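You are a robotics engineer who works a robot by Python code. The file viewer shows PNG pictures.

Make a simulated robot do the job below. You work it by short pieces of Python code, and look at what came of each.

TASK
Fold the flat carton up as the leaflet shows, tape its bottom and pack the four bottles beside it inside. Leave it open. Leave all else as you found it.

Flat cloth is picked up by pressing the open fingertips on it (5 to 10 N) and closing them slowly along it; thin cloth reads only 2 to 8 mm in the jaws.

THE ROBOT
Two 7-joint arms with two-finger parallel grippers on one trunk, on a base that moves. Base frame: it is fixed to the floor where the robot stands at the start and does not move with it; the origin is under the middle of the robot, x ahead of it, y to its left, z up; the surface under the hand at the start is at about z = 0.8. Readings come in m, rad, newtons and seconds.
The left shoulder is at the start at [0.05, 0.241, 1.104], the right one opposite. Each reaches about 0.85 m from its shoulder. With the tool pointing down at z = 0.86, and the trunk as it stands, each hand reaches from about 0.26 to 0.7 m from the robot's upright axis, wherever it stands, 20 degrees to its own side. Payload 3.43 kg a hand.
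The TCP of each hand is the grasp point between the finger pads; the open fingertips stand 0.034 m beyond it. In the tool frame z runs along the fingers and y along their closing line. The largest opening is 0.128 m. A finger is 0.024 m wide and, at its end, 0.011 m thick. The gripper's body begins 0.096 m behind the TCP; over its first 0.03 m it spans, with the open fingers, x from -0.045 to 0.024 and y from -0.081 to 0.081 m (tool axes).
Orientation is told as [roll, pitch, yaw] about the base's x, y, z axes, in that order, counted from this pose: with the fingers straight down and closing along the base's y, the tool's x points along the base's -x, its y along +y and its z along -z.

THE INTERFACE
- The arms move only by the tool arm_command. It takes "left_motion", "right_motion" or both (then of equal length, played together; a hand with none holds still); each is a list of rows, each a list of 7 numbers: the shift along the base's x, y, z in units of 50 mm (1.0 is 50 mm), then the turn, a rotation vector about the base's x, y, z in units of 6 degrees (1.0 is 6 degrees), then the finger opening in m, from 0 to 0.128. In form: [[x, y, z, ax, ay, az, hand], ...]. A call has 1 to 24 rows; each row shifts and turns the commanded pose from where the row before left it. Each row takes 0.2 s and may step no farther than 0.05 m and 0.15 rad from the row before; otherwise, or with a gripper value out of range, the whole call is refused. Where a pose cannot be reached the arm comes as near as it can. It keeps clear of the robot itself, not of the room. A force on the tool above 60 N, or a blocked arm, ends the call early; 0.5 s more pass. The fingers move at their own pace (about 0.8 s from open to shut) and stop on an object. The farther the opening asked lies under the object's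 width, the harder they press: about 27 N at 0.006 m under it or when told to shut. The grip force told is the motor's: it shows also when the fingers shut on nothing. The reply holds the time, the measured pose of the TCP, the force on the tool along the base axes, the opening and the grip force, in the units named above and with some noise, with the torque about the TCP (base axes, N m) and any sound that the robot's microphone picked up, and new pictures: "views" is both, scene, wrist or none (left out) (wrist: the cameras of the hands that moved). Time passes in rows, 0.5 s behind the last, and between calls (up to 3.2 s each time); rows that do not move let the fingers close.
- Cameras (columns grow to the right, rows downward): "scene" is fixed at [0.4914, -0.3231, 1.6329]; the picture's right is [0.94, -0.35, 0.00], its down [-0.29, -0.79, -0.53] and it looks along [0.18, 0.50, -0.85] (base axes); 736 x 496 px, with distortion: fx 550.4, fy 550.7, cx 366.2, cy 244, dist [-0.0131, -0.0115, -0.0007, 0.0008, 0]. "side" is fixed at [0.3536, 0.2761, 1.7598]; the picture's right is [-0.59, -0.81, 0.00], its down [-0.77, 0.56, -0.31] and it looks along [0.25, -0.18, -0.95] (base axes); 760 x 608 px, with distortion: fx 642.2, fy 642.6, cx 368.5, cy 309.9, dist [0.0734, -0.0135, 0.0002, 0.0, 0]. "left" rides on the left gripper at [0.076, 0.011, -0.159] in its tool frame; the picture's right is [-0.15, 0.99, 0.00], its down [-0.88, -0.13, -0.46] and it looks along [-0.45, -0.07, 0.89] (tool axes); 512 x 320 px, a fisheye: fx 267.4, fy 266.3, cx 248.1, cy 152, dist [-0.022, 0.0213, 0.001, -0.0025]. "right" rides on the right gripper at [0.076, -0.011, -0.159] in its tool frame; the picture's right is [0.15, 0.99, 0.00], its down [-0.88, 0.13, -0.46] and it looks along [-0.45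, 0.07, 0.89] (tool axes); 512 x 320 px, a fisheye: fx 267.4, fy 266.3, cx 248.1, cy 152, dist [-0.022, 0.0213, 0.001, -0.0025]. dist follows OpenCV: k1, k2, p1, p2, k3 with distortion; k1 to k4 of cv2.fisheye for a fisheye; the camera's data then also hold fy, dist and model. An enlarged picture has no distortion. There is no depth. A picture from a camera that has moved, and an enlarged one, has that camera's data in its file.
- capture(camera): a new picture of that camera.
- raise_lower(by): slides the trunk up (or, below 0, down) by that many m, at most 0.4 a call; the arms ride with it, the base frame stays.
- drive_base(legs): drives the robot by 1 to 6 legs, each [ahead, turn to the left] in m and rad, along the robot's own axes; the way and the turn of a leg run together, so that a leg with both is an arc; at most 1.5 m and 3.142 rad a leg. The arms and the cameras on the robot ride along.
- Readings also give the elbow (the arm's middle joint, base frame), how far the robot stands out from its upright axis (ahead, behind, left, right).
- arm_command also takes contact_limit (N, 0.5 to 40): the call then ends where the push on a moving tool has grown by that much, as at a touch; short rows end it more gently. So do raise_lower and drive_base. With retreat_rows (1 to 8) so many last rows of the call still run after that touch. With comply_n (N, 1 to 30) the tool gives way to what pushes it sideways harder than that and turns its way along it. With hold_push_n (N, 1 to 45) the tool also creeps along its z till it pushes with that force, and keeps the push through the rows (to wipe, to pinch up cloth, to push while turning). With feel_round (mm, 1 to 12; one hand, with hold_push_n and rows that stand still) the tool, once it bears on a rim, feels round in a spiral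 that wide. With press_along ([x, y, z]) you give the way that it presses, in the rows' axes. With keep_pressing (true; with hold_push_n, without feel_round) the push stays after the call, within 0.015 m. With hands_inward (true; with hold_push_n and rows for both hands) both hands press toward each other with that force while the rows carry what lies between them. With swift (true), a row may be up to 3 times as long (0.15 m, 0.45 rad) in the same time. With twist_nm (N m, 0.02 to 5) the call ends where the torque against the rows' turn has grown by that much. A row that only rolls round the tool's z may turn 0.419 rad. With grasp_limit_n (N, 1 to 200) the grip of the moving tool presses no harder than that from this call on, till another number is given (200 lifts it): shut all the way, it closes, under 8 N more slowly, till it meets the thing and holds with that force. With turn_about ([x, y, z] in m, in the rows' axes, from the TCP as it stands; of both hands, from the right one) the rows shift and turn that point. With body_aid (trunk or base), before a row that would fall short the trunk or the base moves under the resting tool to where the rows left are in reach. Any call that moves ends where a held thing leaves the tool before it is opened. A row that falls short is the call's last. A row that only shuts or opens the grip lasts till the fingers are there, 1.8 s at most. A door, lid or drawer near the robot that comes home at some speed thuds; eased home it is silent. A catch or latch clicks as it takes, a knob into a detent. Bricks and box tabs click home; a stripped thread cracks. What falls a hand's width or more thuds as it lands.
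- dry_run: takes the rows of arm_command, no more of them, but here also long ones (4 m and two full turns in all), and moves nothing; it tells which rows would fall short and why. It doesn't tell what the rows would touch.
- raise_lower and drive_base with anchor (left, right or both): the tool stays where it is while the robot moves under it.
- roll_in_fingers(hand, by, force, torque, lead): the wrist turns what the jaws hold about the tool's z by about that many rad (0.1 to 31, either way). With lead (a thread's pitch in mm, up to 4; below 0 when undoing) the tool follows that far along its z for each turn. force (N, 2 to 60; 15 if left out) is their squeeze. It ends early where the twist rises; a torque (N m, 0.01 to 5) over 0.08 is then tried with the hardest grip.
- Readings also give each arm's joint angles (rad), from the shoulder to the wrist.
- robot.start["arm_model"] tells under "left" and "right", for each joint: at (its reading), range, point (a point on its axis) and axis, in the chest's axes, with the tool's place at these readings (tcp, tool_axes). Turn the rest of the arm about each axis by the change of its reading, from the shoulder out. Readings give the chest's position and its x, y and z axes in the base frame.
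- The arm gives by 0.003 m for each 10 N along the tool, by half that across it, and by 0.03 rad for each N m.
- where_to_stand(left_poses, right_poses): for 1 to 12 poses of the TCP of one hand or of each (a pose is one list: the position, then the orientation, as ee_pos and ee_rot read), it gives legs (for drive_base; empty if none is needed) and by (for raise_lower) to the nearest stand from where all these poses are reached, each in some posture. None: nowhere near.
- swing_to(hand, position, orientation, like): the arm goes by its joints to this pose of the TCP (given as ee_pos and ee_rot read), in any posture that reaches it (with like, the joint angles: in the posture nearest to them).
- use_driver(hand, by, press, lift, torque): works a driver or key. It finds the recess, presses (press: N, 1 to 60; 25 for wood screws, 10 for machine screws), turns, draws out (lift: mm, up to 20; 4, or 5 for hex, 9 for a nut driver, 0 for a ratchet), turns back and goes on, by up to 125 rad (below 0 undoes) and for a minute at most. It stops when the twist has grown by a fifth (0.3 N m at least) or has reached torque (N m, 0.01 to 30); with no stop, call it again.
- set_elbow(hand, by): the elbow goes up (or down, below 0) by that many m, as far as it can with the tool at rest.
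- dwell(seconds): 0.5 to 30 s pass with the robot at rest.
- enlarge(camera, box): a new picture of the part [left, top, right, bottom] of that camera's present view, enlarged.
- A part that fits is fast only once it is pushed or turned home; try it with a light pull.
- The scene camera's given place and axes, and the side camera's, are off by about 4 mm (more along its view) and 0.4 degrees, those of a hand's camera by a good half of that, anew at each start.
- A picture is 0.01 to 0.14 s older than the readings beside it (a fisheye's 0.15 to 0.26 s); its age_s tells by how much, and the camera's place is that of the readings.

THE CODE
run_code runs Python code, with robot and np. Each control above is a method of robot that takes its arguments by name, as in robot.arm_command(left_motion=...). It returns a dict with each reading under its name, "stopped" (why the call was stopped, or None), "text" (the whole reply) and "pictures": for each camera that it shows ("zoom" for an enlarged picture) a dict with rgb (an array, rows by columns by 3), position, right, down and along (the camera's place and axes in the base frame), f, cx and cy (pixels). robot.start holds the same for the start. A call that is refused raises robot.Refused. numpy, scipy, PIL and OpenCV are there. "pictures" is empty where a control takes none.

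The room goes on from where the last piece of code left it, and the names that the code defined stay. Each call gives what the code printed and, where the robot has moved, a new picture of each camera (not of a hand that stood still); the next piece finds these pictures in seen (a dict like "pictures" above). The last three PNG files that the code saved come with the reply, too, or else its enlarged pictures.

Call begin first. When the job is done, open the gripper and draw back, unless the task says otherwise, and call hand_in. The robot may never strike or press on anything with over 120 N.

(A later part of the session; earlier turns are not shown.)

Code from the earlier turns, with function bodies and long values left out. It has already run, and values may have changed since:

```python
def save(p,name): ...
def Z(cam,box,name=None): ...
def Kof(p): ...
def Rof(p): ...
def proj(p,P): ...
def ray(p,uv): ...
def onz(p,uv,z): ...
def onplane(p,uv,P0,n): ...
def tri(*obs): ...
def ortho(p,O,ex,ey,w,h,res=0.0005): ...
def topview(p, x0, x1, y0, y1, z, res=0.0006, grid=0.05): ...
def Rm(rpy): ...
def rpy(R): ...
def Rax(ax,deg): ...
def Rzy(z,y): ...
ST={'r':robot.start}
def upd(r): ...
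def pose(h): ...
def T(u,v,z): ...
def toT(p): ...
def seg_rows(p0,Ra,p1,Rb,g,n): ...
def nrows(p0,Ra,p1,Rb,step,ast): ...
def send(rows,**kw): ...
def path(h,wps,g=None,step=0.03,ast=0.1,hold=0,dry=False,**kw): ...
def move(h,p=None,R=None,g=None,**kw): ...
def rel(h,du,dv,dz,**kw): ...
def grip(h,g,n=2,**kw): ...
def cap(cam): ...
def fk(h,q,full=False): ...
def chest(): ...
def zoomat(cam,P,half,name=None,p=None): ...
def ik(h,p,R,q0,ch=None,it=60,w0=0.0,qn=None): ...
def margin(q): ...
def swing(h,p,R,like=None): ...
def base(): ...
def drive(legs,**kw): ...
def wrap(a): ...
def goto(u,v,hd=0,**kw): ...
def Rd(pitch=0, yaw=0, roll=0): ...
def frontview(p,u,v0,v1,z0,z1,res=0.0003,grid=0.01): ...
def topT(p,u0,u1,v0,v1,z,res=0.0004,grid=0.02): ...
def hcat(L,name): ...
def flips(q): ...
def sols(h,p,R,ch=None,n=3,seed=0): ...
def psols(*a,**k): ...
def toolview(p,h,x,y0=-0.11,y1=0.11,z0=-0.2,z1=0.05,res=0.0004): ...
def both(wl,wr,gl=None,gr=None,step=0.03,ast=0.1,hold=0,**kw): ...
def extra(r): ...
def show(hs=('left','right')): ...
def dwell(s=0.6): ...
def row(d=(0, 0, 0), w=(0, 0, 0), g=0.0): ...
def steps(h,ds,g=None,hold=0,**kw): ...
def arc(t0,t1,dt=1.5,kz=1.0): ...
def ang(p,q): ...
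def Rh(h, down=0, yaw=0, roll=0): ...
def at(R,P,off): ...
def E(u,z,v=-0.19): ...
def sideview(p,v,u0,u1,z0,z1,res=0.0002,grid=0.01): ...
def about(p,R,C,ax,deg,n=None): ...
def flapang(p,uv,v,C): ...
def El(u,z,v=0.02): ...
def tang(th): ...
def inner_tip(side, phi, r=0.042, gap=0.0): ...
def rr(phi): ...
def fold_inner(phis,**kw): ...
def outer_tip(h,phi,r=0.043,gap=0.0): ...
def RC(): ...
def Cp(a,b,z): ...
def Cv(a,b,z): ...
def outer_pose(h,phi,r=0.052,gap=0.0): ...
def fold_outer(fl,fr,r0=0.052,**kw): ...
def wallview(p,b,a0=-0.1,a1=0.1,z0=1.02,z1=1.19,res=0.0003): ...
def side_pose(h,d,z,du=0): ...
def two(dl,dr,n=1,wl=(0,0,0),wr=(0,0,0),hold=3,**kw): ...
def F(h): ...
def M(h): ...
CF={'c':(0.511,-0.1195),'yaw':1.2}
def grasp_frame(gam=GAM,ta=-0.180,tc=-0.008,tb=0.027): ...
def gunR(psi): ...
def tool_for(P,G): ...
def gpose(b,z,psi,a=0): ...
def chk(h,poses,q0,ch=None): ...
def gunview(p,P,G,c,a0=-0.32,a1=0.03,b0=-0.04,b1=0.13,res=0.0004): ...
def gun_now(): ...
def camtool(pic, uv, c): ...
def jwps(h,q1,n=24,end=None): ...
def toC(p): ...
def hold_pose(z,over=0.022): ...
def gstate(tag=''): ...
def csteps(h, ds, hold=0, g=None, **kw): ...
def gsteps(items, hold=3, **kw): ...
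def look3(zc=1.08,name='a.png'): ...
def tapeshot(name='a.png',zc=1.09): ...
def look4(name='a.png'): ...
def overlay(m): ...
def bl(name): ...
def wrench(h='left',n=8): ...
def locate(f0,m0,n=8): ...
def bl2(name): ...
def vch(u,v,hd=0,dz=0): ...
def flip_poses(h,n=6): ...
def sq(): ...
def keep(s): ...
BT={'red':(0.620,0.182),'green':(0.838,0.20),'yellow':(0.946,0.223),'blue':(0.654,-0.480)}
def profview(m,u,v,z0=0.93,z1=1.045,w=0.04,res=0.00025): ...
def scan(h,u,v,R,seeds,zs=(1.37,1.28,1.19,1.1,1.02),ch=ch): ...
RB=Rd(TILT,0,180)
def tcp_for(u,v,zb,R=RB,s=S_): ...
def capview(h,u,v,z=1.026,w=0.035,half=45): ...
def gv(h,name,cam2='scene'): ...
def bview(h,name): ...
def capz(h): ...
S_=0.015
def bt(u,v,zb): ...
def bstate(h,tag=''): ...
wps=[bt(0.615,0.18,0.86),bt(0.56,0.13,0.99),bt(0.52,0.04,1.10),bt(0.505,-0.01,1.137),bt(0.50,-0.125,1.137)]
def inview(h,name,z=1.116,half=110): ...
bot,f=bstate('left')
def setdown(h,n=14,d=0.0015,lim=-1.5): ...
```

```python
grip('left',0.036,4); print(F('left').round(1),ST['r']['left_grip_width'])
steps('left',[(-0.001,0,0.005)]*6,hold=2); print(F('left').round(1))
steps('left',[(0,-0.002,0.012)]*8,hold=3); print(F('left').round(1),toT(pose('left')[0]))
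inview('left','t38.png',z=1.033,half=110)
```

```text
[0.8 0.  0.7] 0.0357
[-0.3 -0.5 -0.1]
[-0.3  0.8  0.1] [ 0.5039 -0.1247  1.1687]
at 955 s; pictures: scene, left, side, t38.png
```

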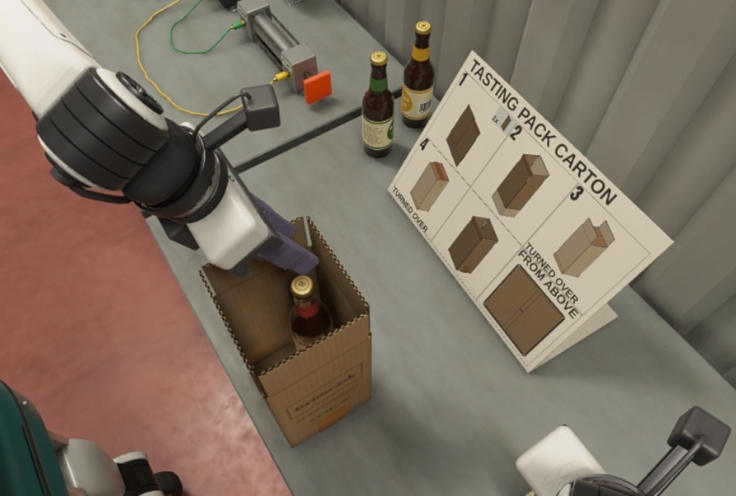

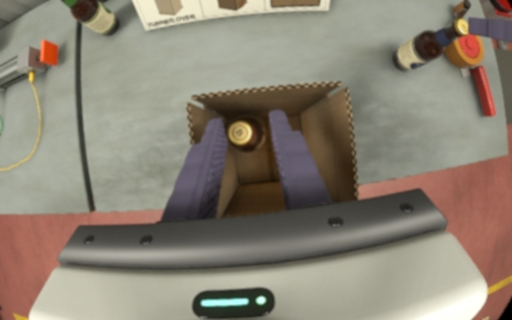

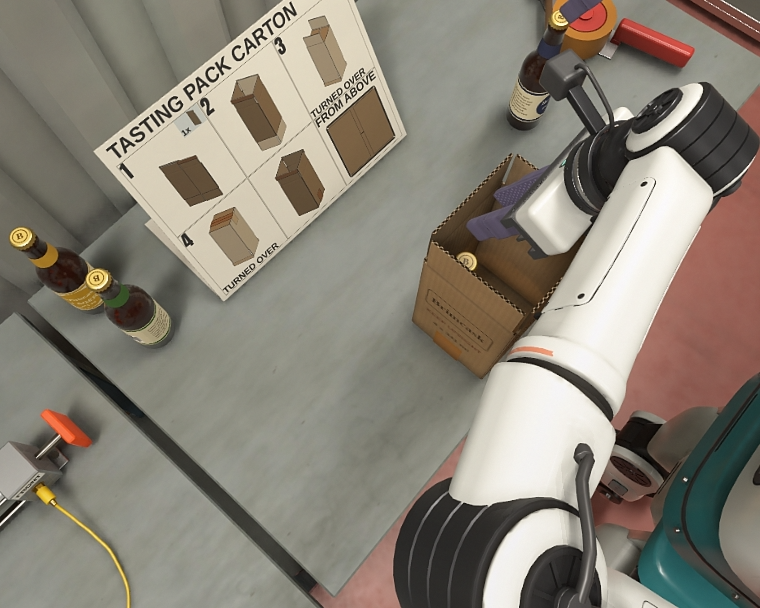

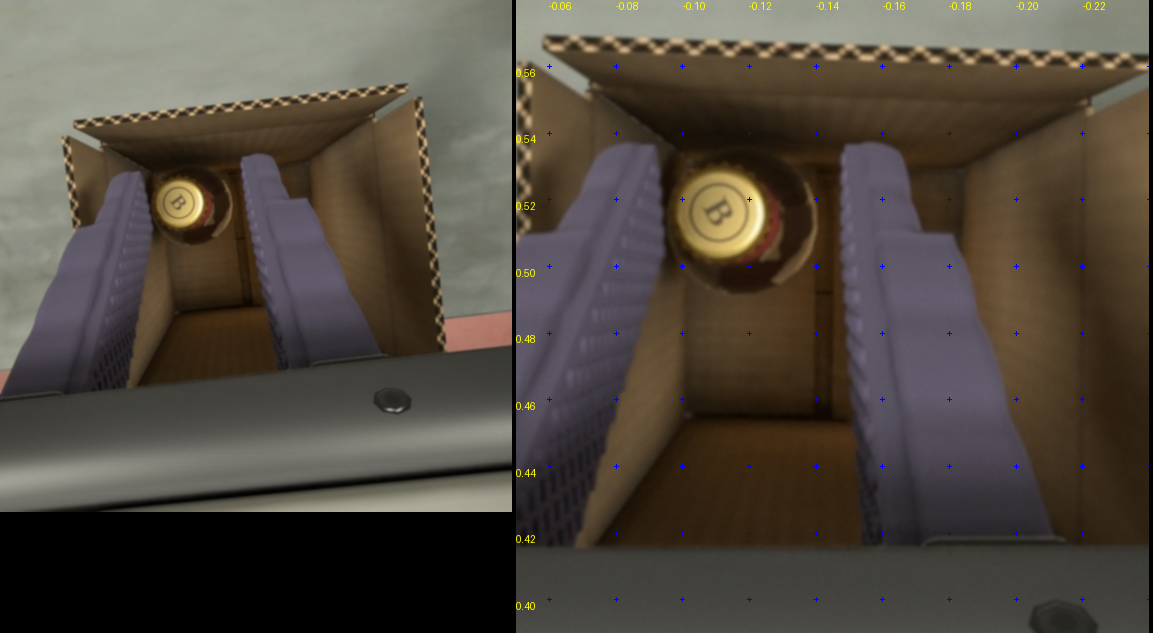

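```python
path('left',[(T(0.504,-0.11,1.2),RB),(T(0.55,0.2,1.2),RB)],g=0.06,step=0.025,hold=1)
path('right',[(tcp_for(*BT['blue'],0.801,s=0.06),RB),(tcp_for(*BT['blue'],0.801,s=0.015),RB)],g=0.045,step=0.01,hold=3)
bstate('right'); gv('right','t39.png','side')
```

```text
cap [ 0.6475 -0.4834  1.0202] bottom [ 0.6481 -0.4838  0.7977] F [-0.7  0.6  0.6] M [0.04 0.02 0.  ] w 0.0451 q [ 1.66  0.98 -1.64  1.57 -1.77  1.23  0.63]
at 961 s; pictures: scene, right, left, side, t39.png
```

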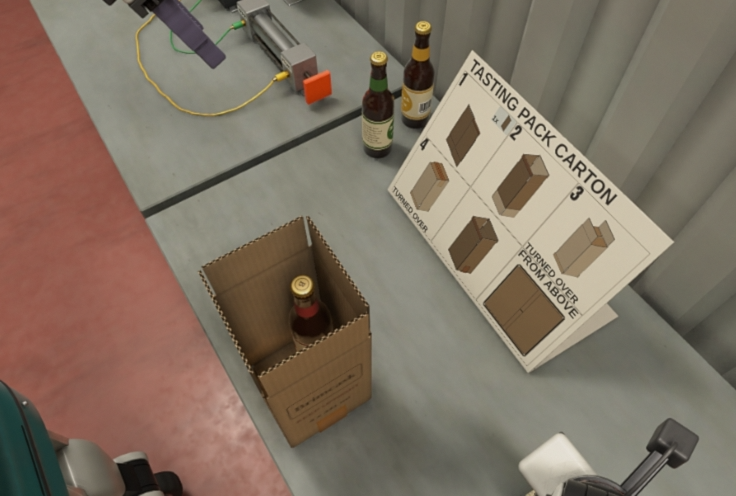

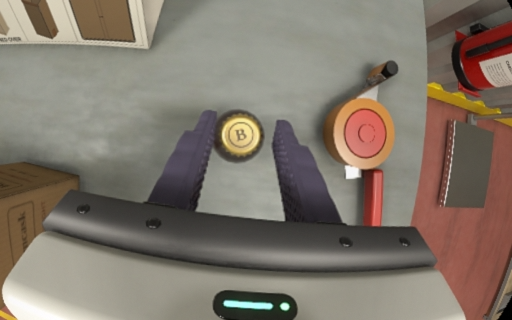

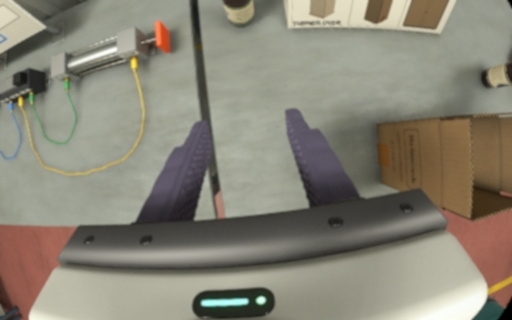

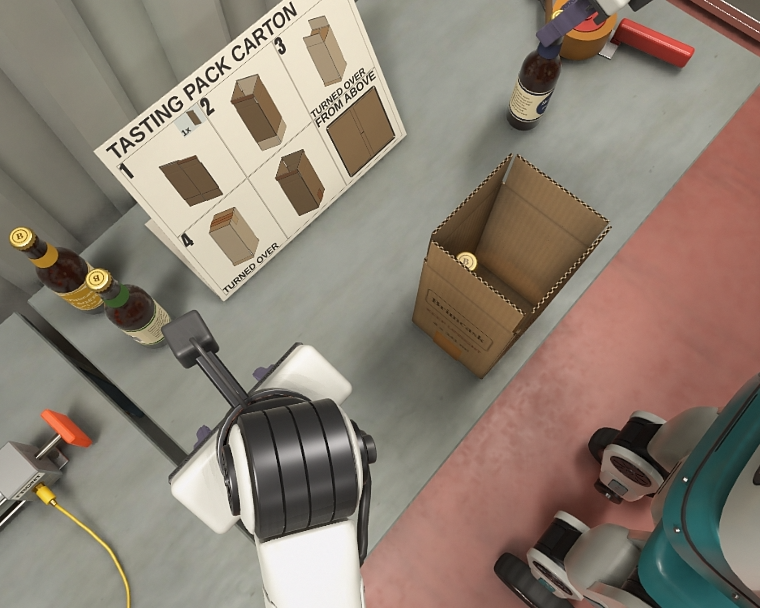

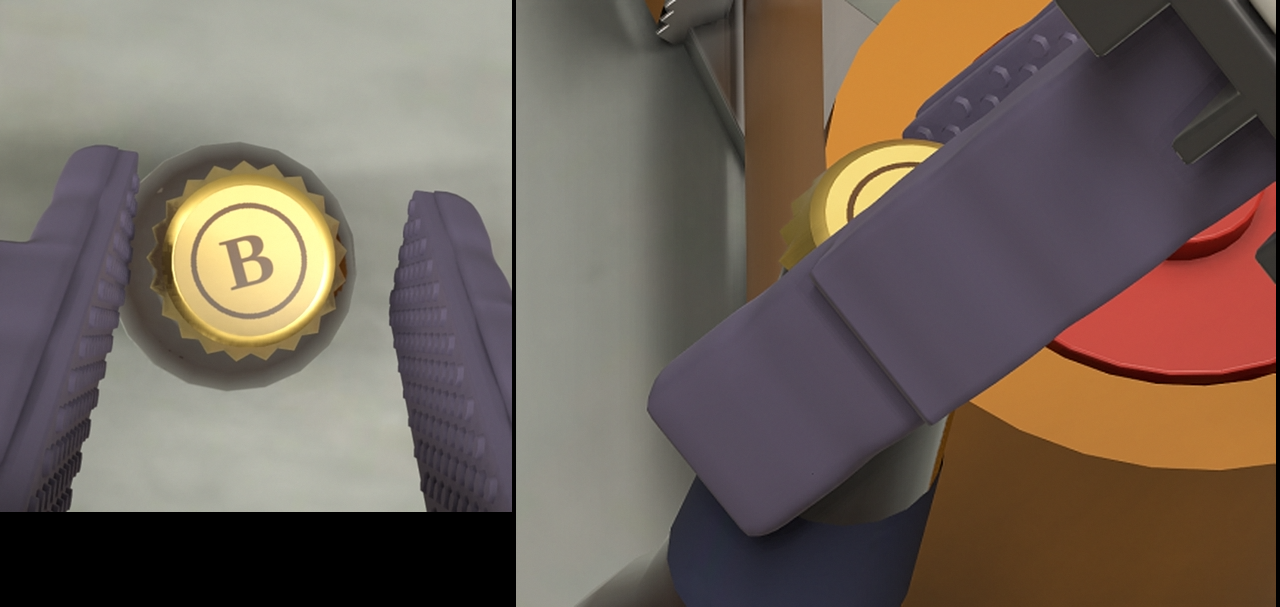

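```python
steps('right',[(0,0.0009,0.0016)]*2,hold=3); bstate('right')
grip('right',0.036,2); grip('right',0.0,2); dwell(0.5); bstate('right'); a0=capz('right')
steps('right',[(0,0,0.002)]*6,hold=3); bstate('right'); dwell(2); a1=capz('right'); hcat([a0,a1],'t40.png')
```

```text
cap [ 0.6481 -0.4821  1.0236] bottom [ 0.6488 -0.4825  0.8011] F [ 0.1 -0.  -0.1] M [ 0.01 -0.01 -0.01] w 0.0451 q [ 1.66  0.98 -1.64  1.57 -1.76  1.24  0.63]
 cap [ 0.6481 -0.4818  1.0237] bottom [ 0.6488 -0.4826  0.8012] F [ 0.8  0.3 -0.7] M [-0.02  0.   -0.01] w 0.0276 q [ 1.66  0.98 -1.64  1.57 -1.76  1.24  0.63]
 cap [ 0.6479 -0.4816  1.0352] bottom [ 0.6482 -0.482   0.8127] F [-0.1  0.2 -4.3] M [0.01 0.06 0.  ] w 0.0276 q [ 1.68  0.98 -1.62  1.56 -1.75  1.26  0.62]
at 969 s; pictures: scene, right, side, t40.png
```

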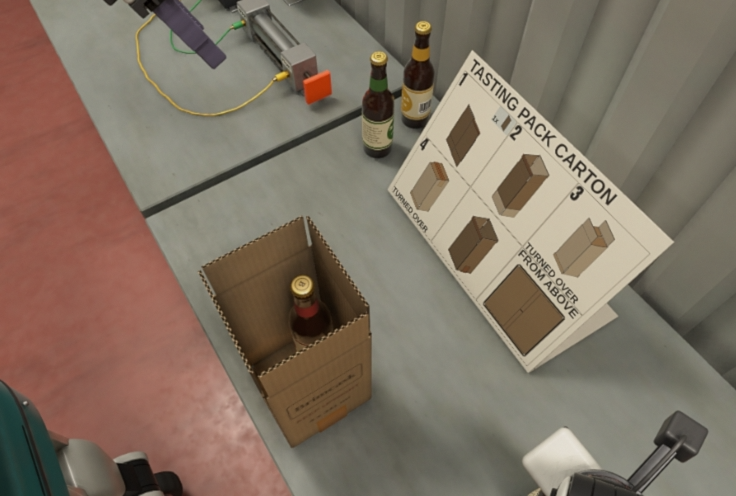

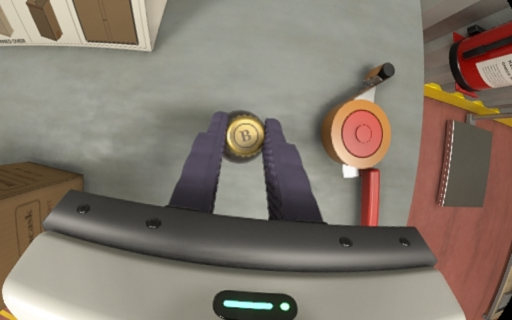

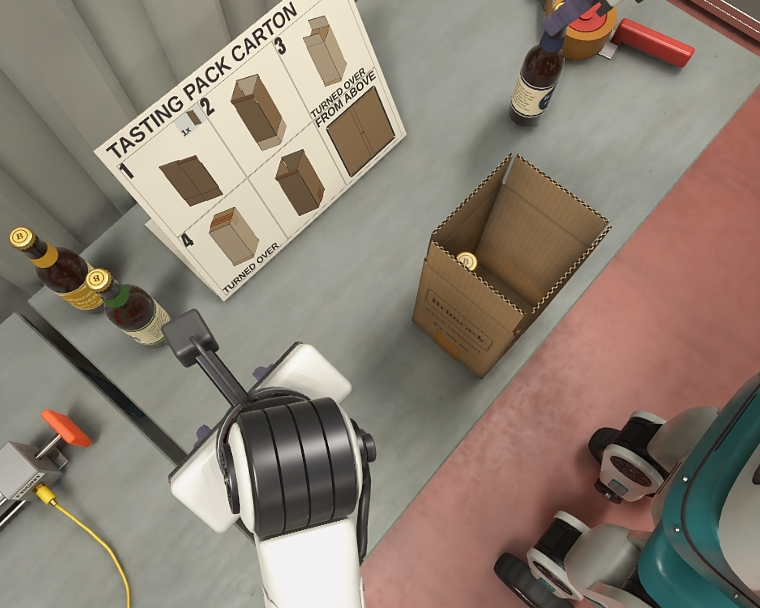

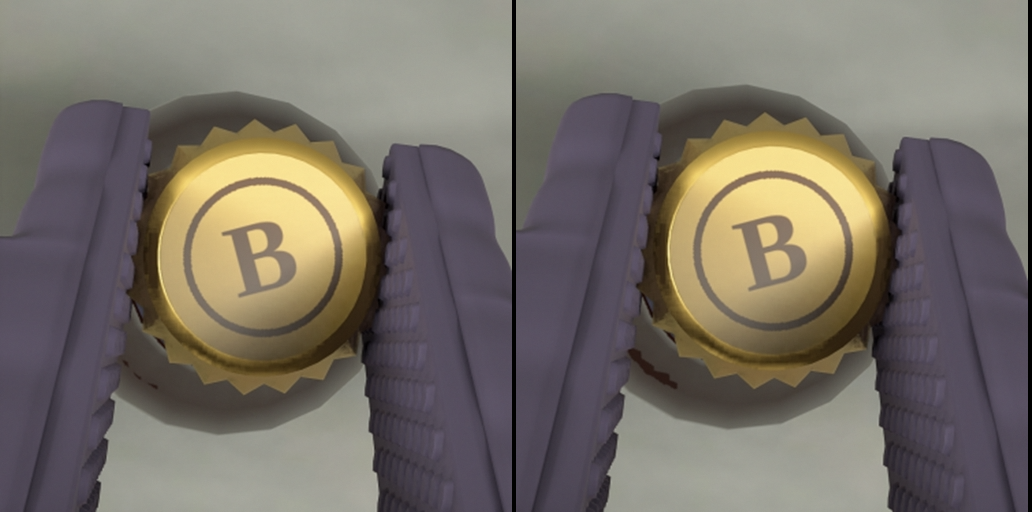

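```python
wps=[bt(0.64,-0.475,0.86),bt(0.57,-0.425,0.99),bt(0.52,-0.335,1.10),bt(0.507,-0.28,1.137),bt(0.507,-0.177,1.137)]
path('right',wps,dry=True,step=0.04)
path('right',wps,step=0.012,hold=4); bstate('right')
inview('right','t41.png')
```

```text
every row is in reach
 cap [ 0.506  -0.1773  1.3599] bottom [ 0.5062 -0.1777  1.1374] F [ 0.2  0.4 -6.3] M [-0.    0.04 -0.01] w 0.0276 q [ 2.42  0.2  -1.56  1.25 -1.2   1.79  1.1 ]
at 980 s; pictures: scene, right, side, t41.png
```

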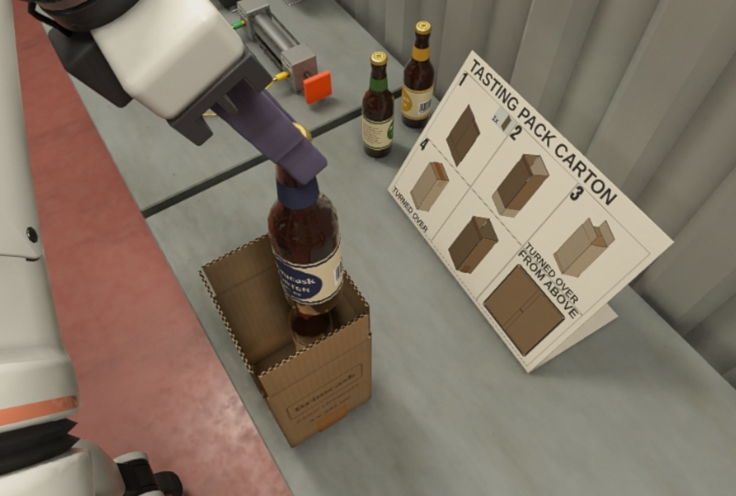

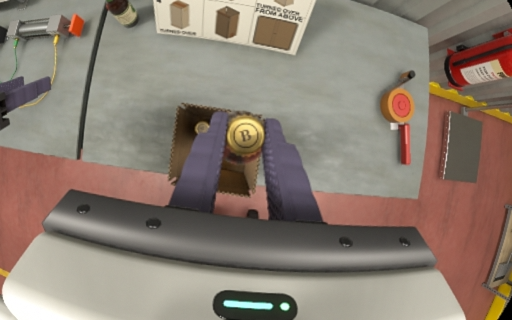

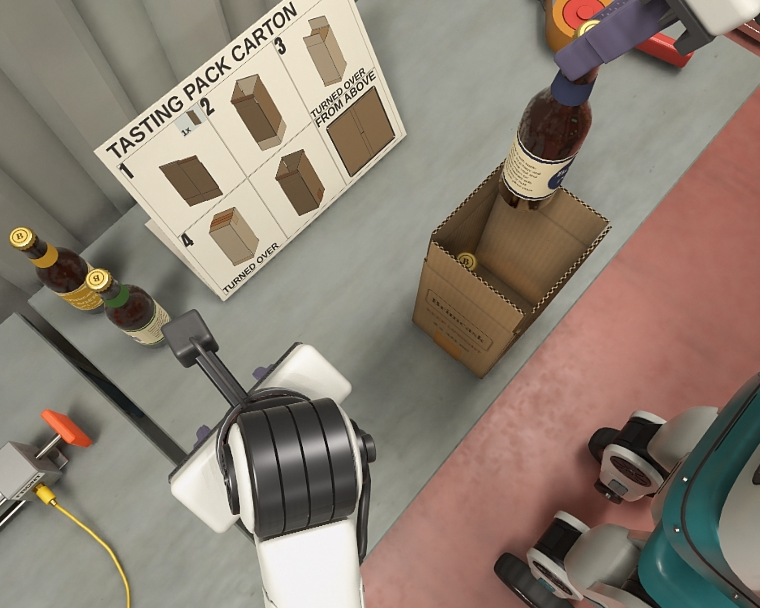

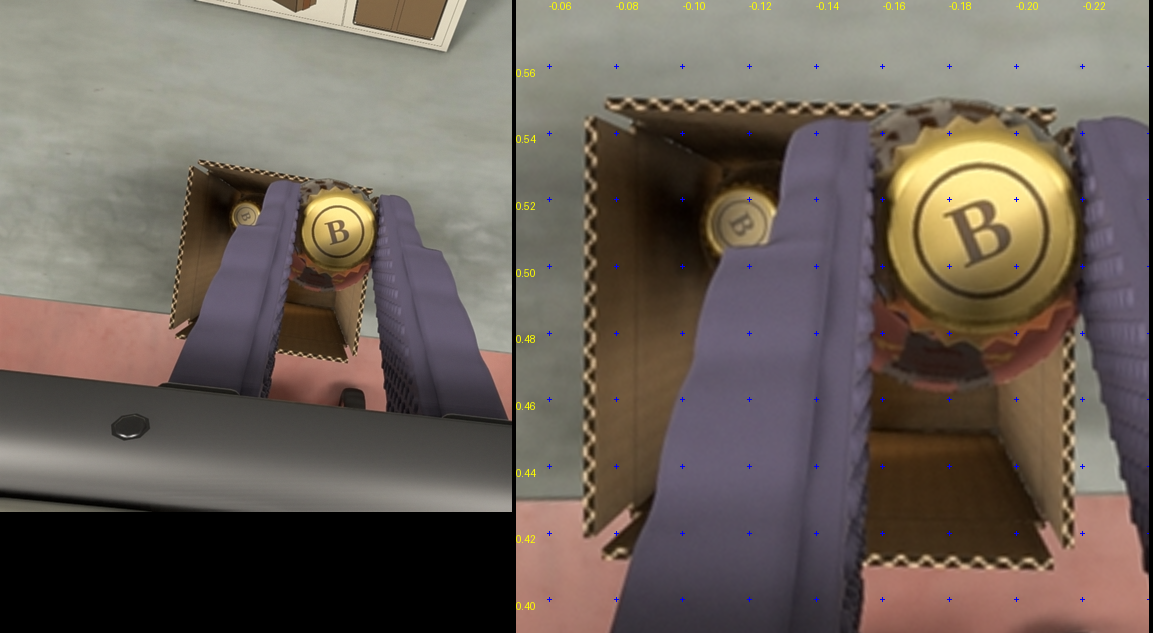

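```python
r=path('right',[bt(0.505,-0.175,1.137),bt(0.505,-0.175,1.09)],step=0.006,hold=2,contact_limit=3.5); bstate('right')
if not r['stopped']:
    r=path('right',[bt(0.505,-0.1765,0.96),bt(0.505,-0.1765,0.835)],step=0.012,hold=3,contact_limit=4); bstate('right')
inview('right','t42.png',z=1.046,half=150)
```

```text
cap [ 0.5071 -0.1748  1.3119] bottom [ 0.5073 -0.1752  1.0894] F [-0.5  0.1 -6.3] M [-0.04  0.03  0.  ] w 0.0276 q [ 2.37  0.25 -1.59  1.43 -1.22  1.7   1.2 ]
 cap [ 0.5046 -0.1756  1.0585] bottom [ 0.5042 -0.1754  0.836 ] F [-1.2  0.9 -4.8] M [0.02 0.03 0.01] w 0.0276 q [ 2.05  0.31 -1.87  1.94 -1.62  1.29  1.63]
at 994 s; pictures: scene, right, side, t42.png
```

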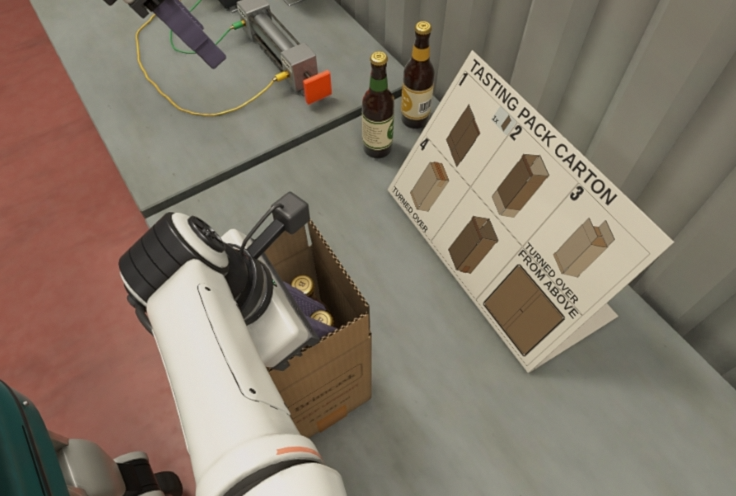

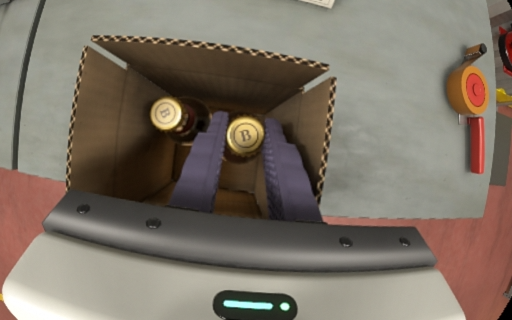

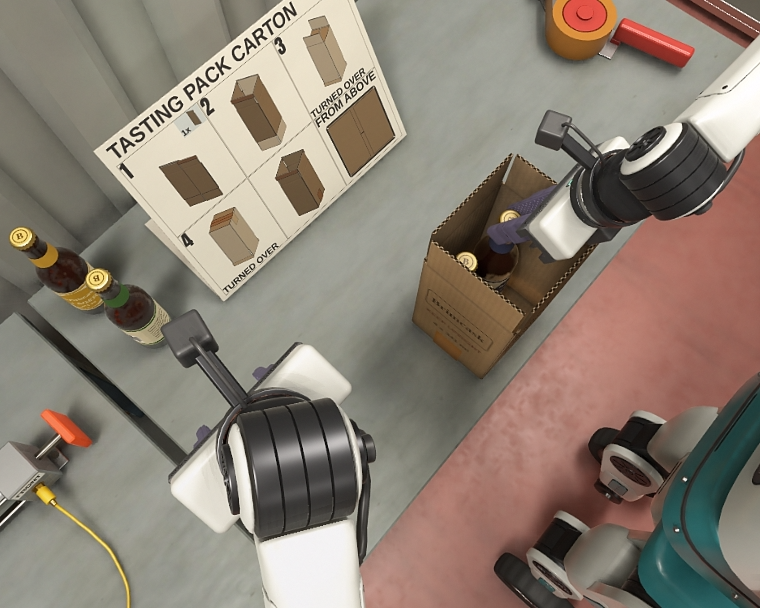

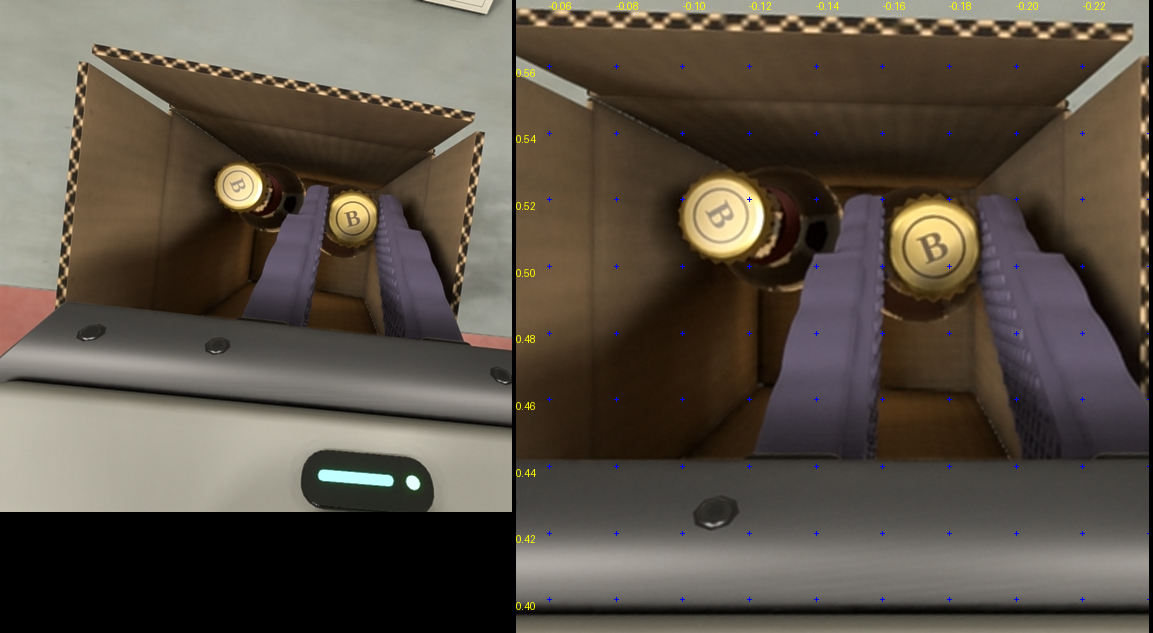

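```python
path('right',[bt(0.5155,-0.1795,0.825)],step=0.004,hold=3); bot,f=bstate('right')
steps('right',[((0.5155-bot[0])/2,(-0.1795-bot[1])/2,-0.0055)]*2,hold=2); bstate('right')
if setdown('right',d=0.0012):
    grip('right',0.034,4); print(F('right').round(1),ST['r']['right_grip_width'])
    steps('right',[(-0.001,0,0.005)]*6,hold=2); print(F('right').round(1))
    steps('right',[(-0.002,0.004,0.015)]*8,hold=3); grip('right',0.09,3); print(F('right').round(1),toT(pose('right')[0]))
inview('right','t43.png',z=1.033,half=110)
```

```text
cap [ 0.5147 -0.1807  1.0476] bottom [ 0.5152 -0.1788  0.8251] F [-0.1 -0.2 -5.2] M [-0.02  0.   -0.02] w 0.0276 q [ 2.02  0.33 -1.89  1.93 -1.65  1.26  1.61]
 cap [ 0.5158 -0.1833  1.0354] bottom [ 0.5163 -0.1814  0.8129] F [-0.1  0.  -5.9] M [0.02 0.02 0.01] w 0.0276 q [ 2.02  0.32 -1.92  1.94 -1.67  1.23  1.63]
 cap [ 0.5166 -0.1816  1.0349] bottom [ 0.517  -0.1798  0.8124] F [-0.9  0.2 -5.2] M [0.01 0.07 0.  ] w 0.0276 q [ 2.01  0.32 -1.92  1.94 -1.68  1.23  1.63]
 cap [ 0.5168 -0.1802  1.0333] bottom [ 0.5173 -0.1784  0.8108] F [-1.4  0.7 -6. ] M [-0.02  0.05  0.01] w 0.0276 q [ 2.01  0.32 -1.93  1.94 -1.68  1.23  1.63]
 cap [ 0.5169 -0.1806  1.0329] bottom [ 0.5174 -0.1788  0.8104] F [-0.3 -1.1 -5.1] M [-0.01  0.01 -0.02] w 0.0276 q [ 2.01  0.32 -1.93  1.93 -1.68  1.23  1.63]
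 cap [ 0.5163 -0.1802  1.032 ] bottom [ 0.5167 -0.1788  0.8095] F [ 0.3 -0.5 -4.8] M [ 0.01 -0.01  0.02] w 0.0276 q [ 2.01  0.32 -1.93  1.94 -1.69  1.23  1.63]
 cap [ 0.5162 -0.1809  1.0307] bottom [ 0.5175 -0.1797  0.8082] F [-0.2  0.5 -0.9] M [-0.12 -0.06  0.02] w 0.0276 q [ 2.01  0.32 -1.93  1.94 -1.69  1.23  1.64]
[-0.4  0.5  0. ] 0.0338
[-0.1  0.4  0.4]
[ 0.6 -0.  -0.3] [ 0.4876 -0.1477  1.1935]
at 1010 s; pictures: scene, right, side, t43.png
```

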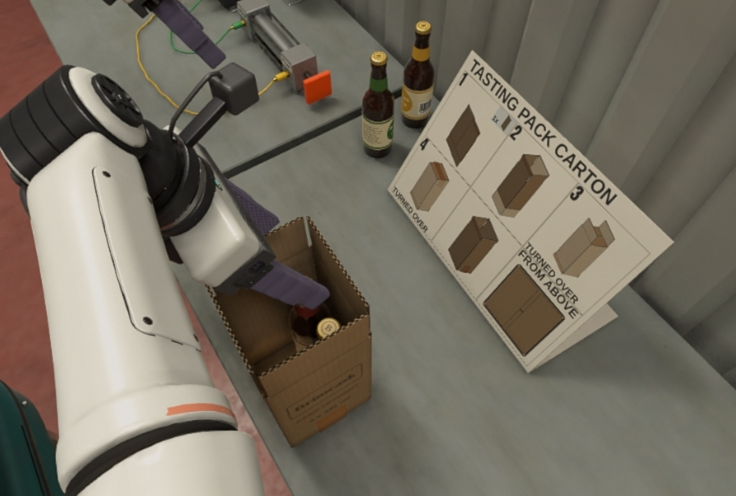

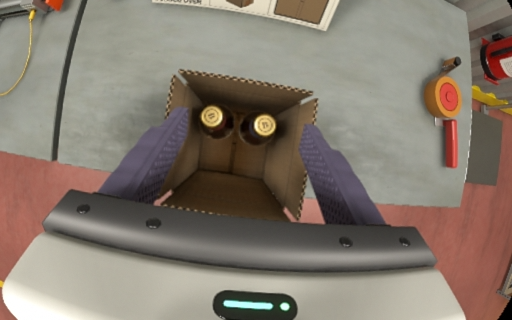

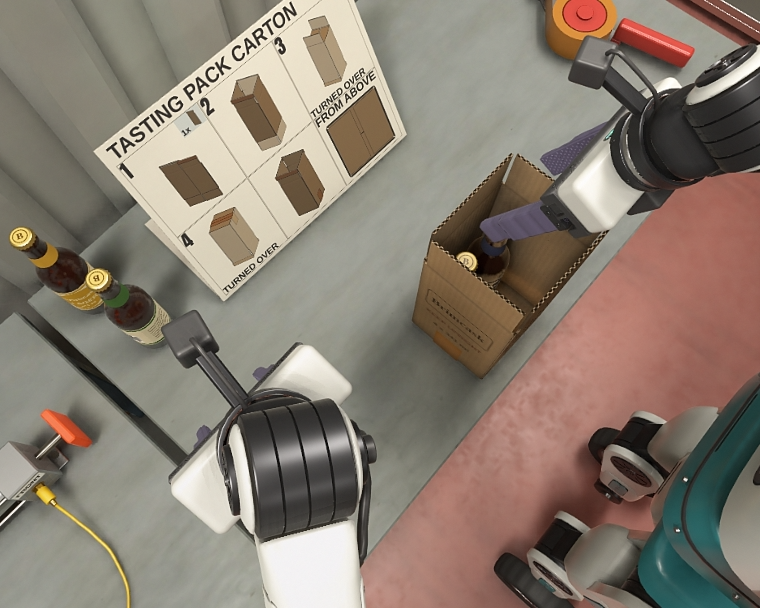

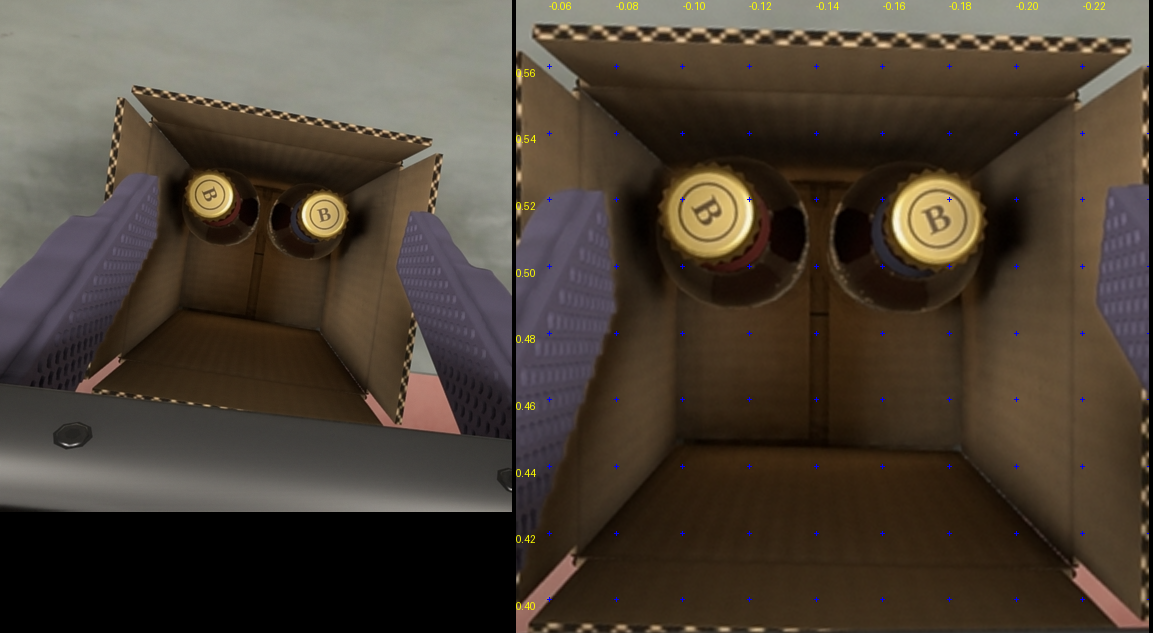

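```python
path('right',[(T(0.48,-0.2,1.24),RB),(T(0.45,-0.50,1.26),RB)],g=0.06,step=0.025,hold=1)
q0=np.array(ST['r']['left_joint angles'])
for name,(u,v) in (('green',(0.842,0.202)),('yellow',(0.95,0.225))):
  for dz in (0.008,-0.08,-0.16):
    ch=vch(0.055,-0.02,0,dz); out=[]
    for tilt in (45,55,65,75,85):
        R=Rd(tilt,0,180); q,e=ik('left',tcp_for(u,v,0.801,R,0.015),R,[1.4,0.4,-1.5,1.0,-1.6,0.6,0.0],ch,it=50,w0=0.3)
        out.append('%d:%s'%(tilt,'elb%.2f'%q[3] if e<1e-3 else 'x'))
    print(name,dz,out)
```

```text
green 0.008 ['45:elb0.95', '55:elb1.14', '65:x', '75:x', '85:elb1.23']
green -0.08 ['45:elb0.94', '55:elb1.16', '65:elb1.30', '75:x', '85:elb1.38']
green -0.16 ['45:elb0.81', '55:elb1.10', '65:elb1.28', '75:x', '85:x']
yellow 0.008 ['45:x', '55:x', '65:x', '75:x', '85:x']
yellow -0.08 ['45:x', '55:x', '65:x', '75:elb0.42', '85:x']
yellow -0.16 ['45:x', '55:x', '65:x', '75:elb0.46', '85:x']
at 1013 s; pictures: scene, right, side
```

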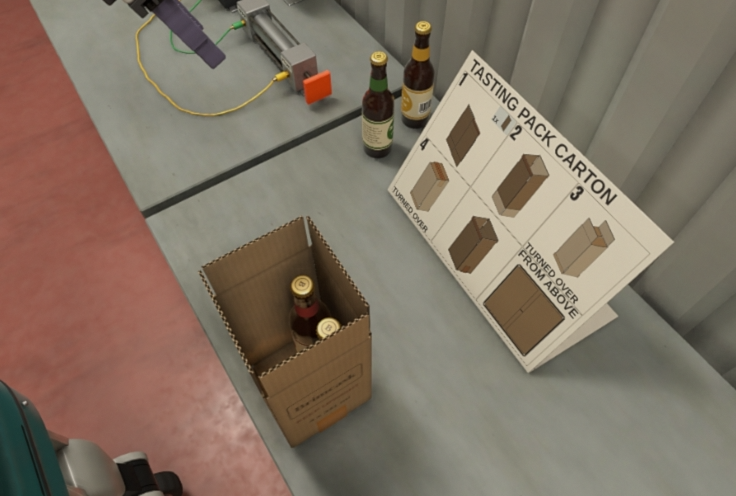

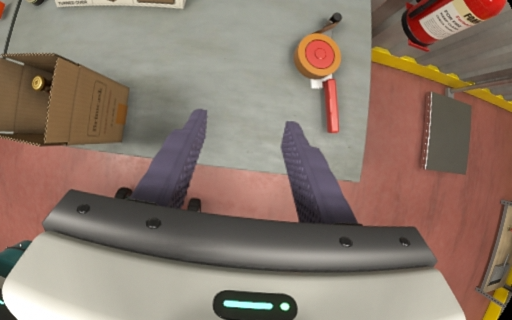

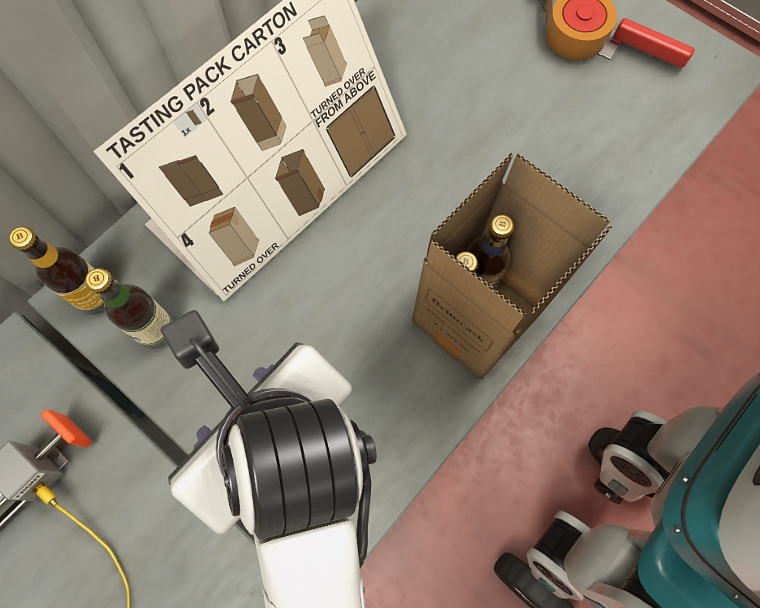

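```python
move('left',T(0.53,0.12,1.22),RB,hold=1)
drive([[-0.45,0]])
goto(-0.15,-0.017,0)
b=toT([*base()[:2],0]); drive([[0.053-b[0],0]])
print(toT(pose('left')[0]),toT(pose('right')[0]),ST['r']['stands out'])
```

```text
base T [-0.3994 -0.1503] head -0.1 None
base T [-0.1489 -0.0156] head 0.1 None
base T [ 0.0506 -0.0139] head 0.0 None
[0.5366 0.2496 1.2208] [ 0.4546 -0.37    1.2598] [0.511, 0.28, 0.55, 0.593]
at 1024 s; pictures: scene, right, left, side
```

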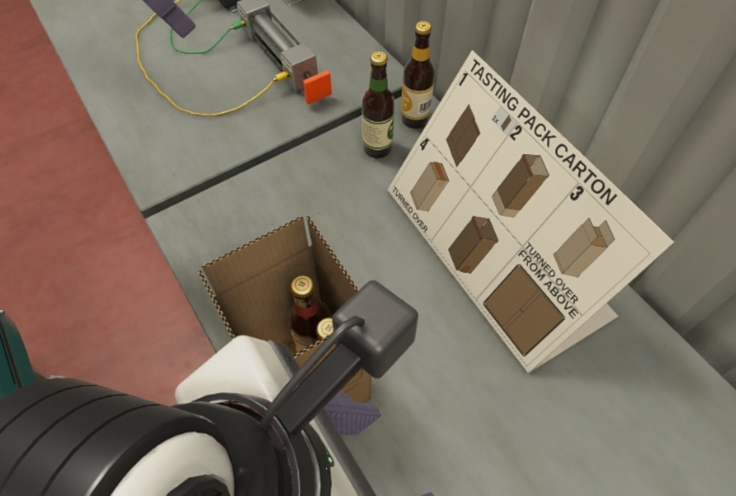

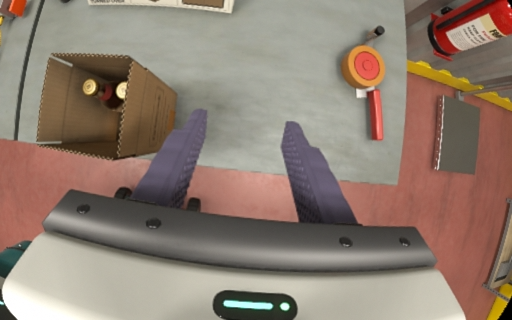

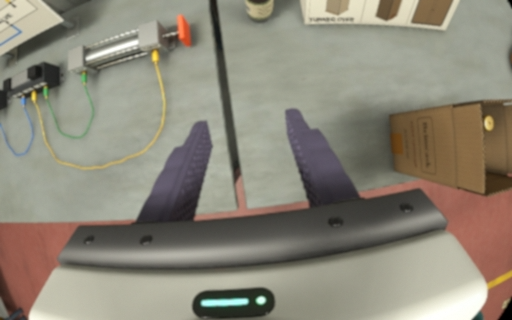

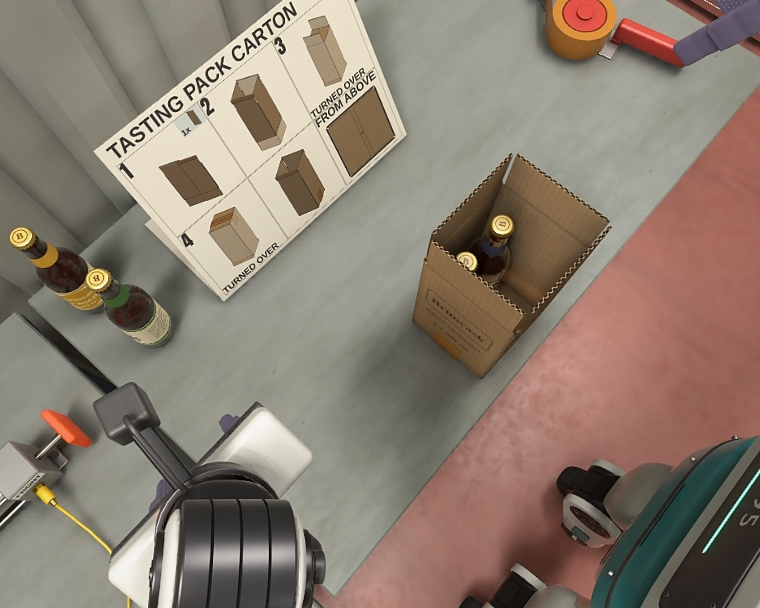

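```python
R50=Rd(50,0,180); BT['green']=(0.842,0.203); BT['yellow']=(0.950,0.226)
wps=[(T(0.62,0.22,1.17),Rd(35,0,180)),(tcp_for(*BT['green'],0.801,R50,0.09),R50),(tcp_for(*BT['green'],0.801,R50,0.012),R50)]
path('left',wps,dry=True)
path('left',wps[:2],step=0.02,ast=0.06,hold=3); print(np.round(ST['r']['left_joint angles'],2))
m1,i1=capview('left',*BT['green']); m2,i2=capview('left',*BT['yellow'],half=35); hcat([i1,i2],'t44.png')
```

```text
every row is in reach
[ 1.77  0.62 -1.88  1.4  -2.14  0.86  1.1 ]
at 1028 s; pictures: scene, left, side, t44.png
```

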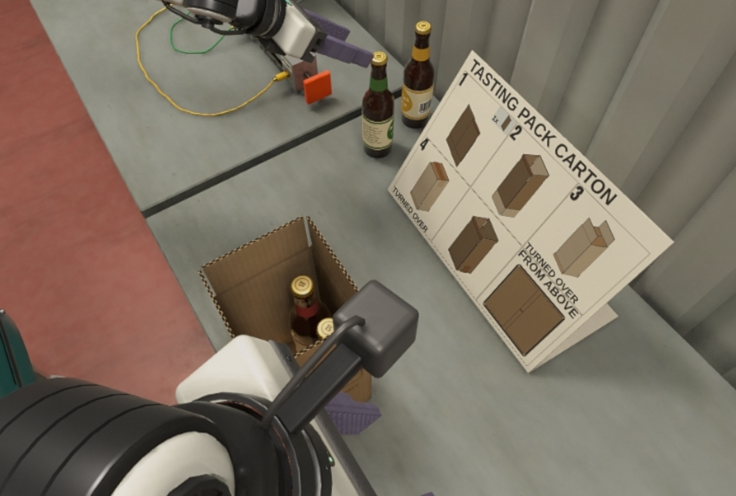

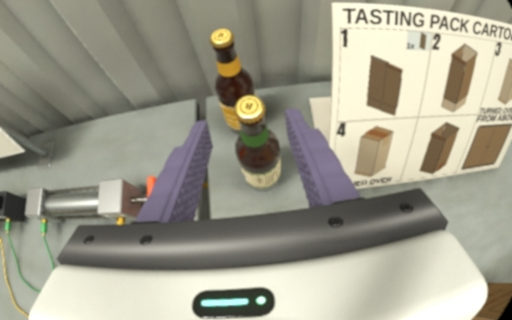

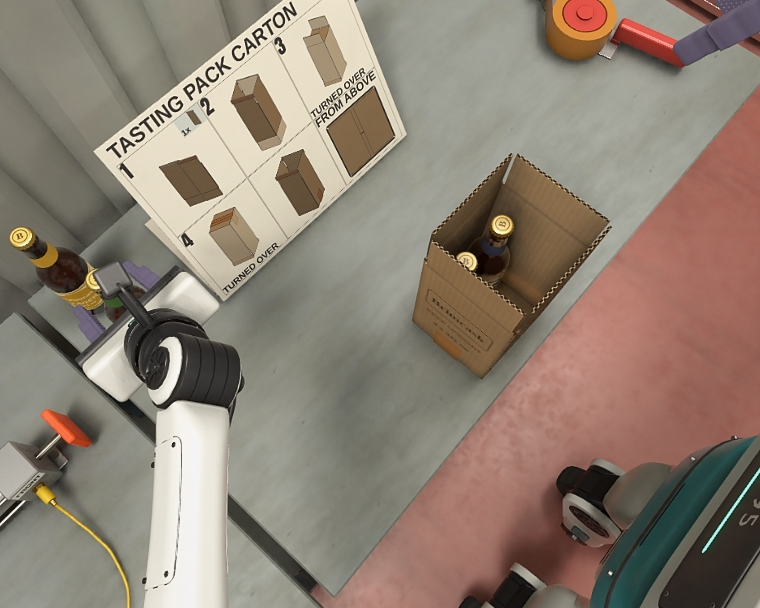

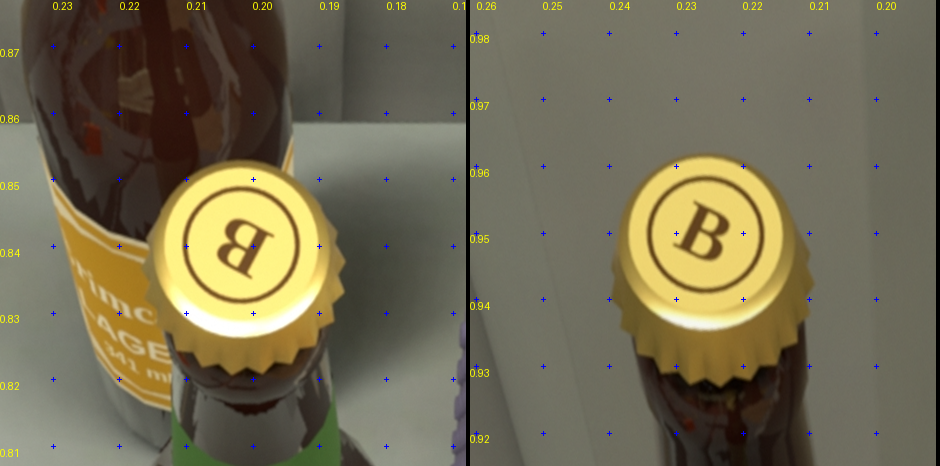

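```python
BT['green']=(0.840,0.2033); BT['yellow']=(0.950,0.2275)
path('left',[(tcp_for(*BT['green'],0.799,R50,0.06),R50),(tcp_for(*BT['green'],0.799,R50,0.012),R50)],g=0.046,step=0.01,hold=3)
print(toT(pose('left')[0]).round(4),toT(tcp_for(*BT['green'],0.799,R50,0.012)).round(4),F('left').round(1)); a0=capz('left')
grip('left',0.036,2); grip('left',0.0,2); dwell(0.5); print(ST['r']['left_grip_width'],F('left').round(1)); a1=capz('left'); zg=pose('left')[0][2]
steps('left',[(0,0,0.002)]*6,hold=3); dwell(1.5); print(ST['r']['left_grip_width'],F('left').round(1),M('left').round(2)); a2=capz('left'); hcat([a0,a1,a2],'t45.png')
```

```text
[0.8295 0.2029 1.0283] [0.8308 0.2033 1.0292] [ 0.1  1.  -0.1]
0.0285 [-0.1 -0.6 -0.4]
0.0285 [-0.   0.4 -5.8] [ 0.01  0.03 -0.01]
at 1037 s; pictures: scene, left, side, t45.png
```

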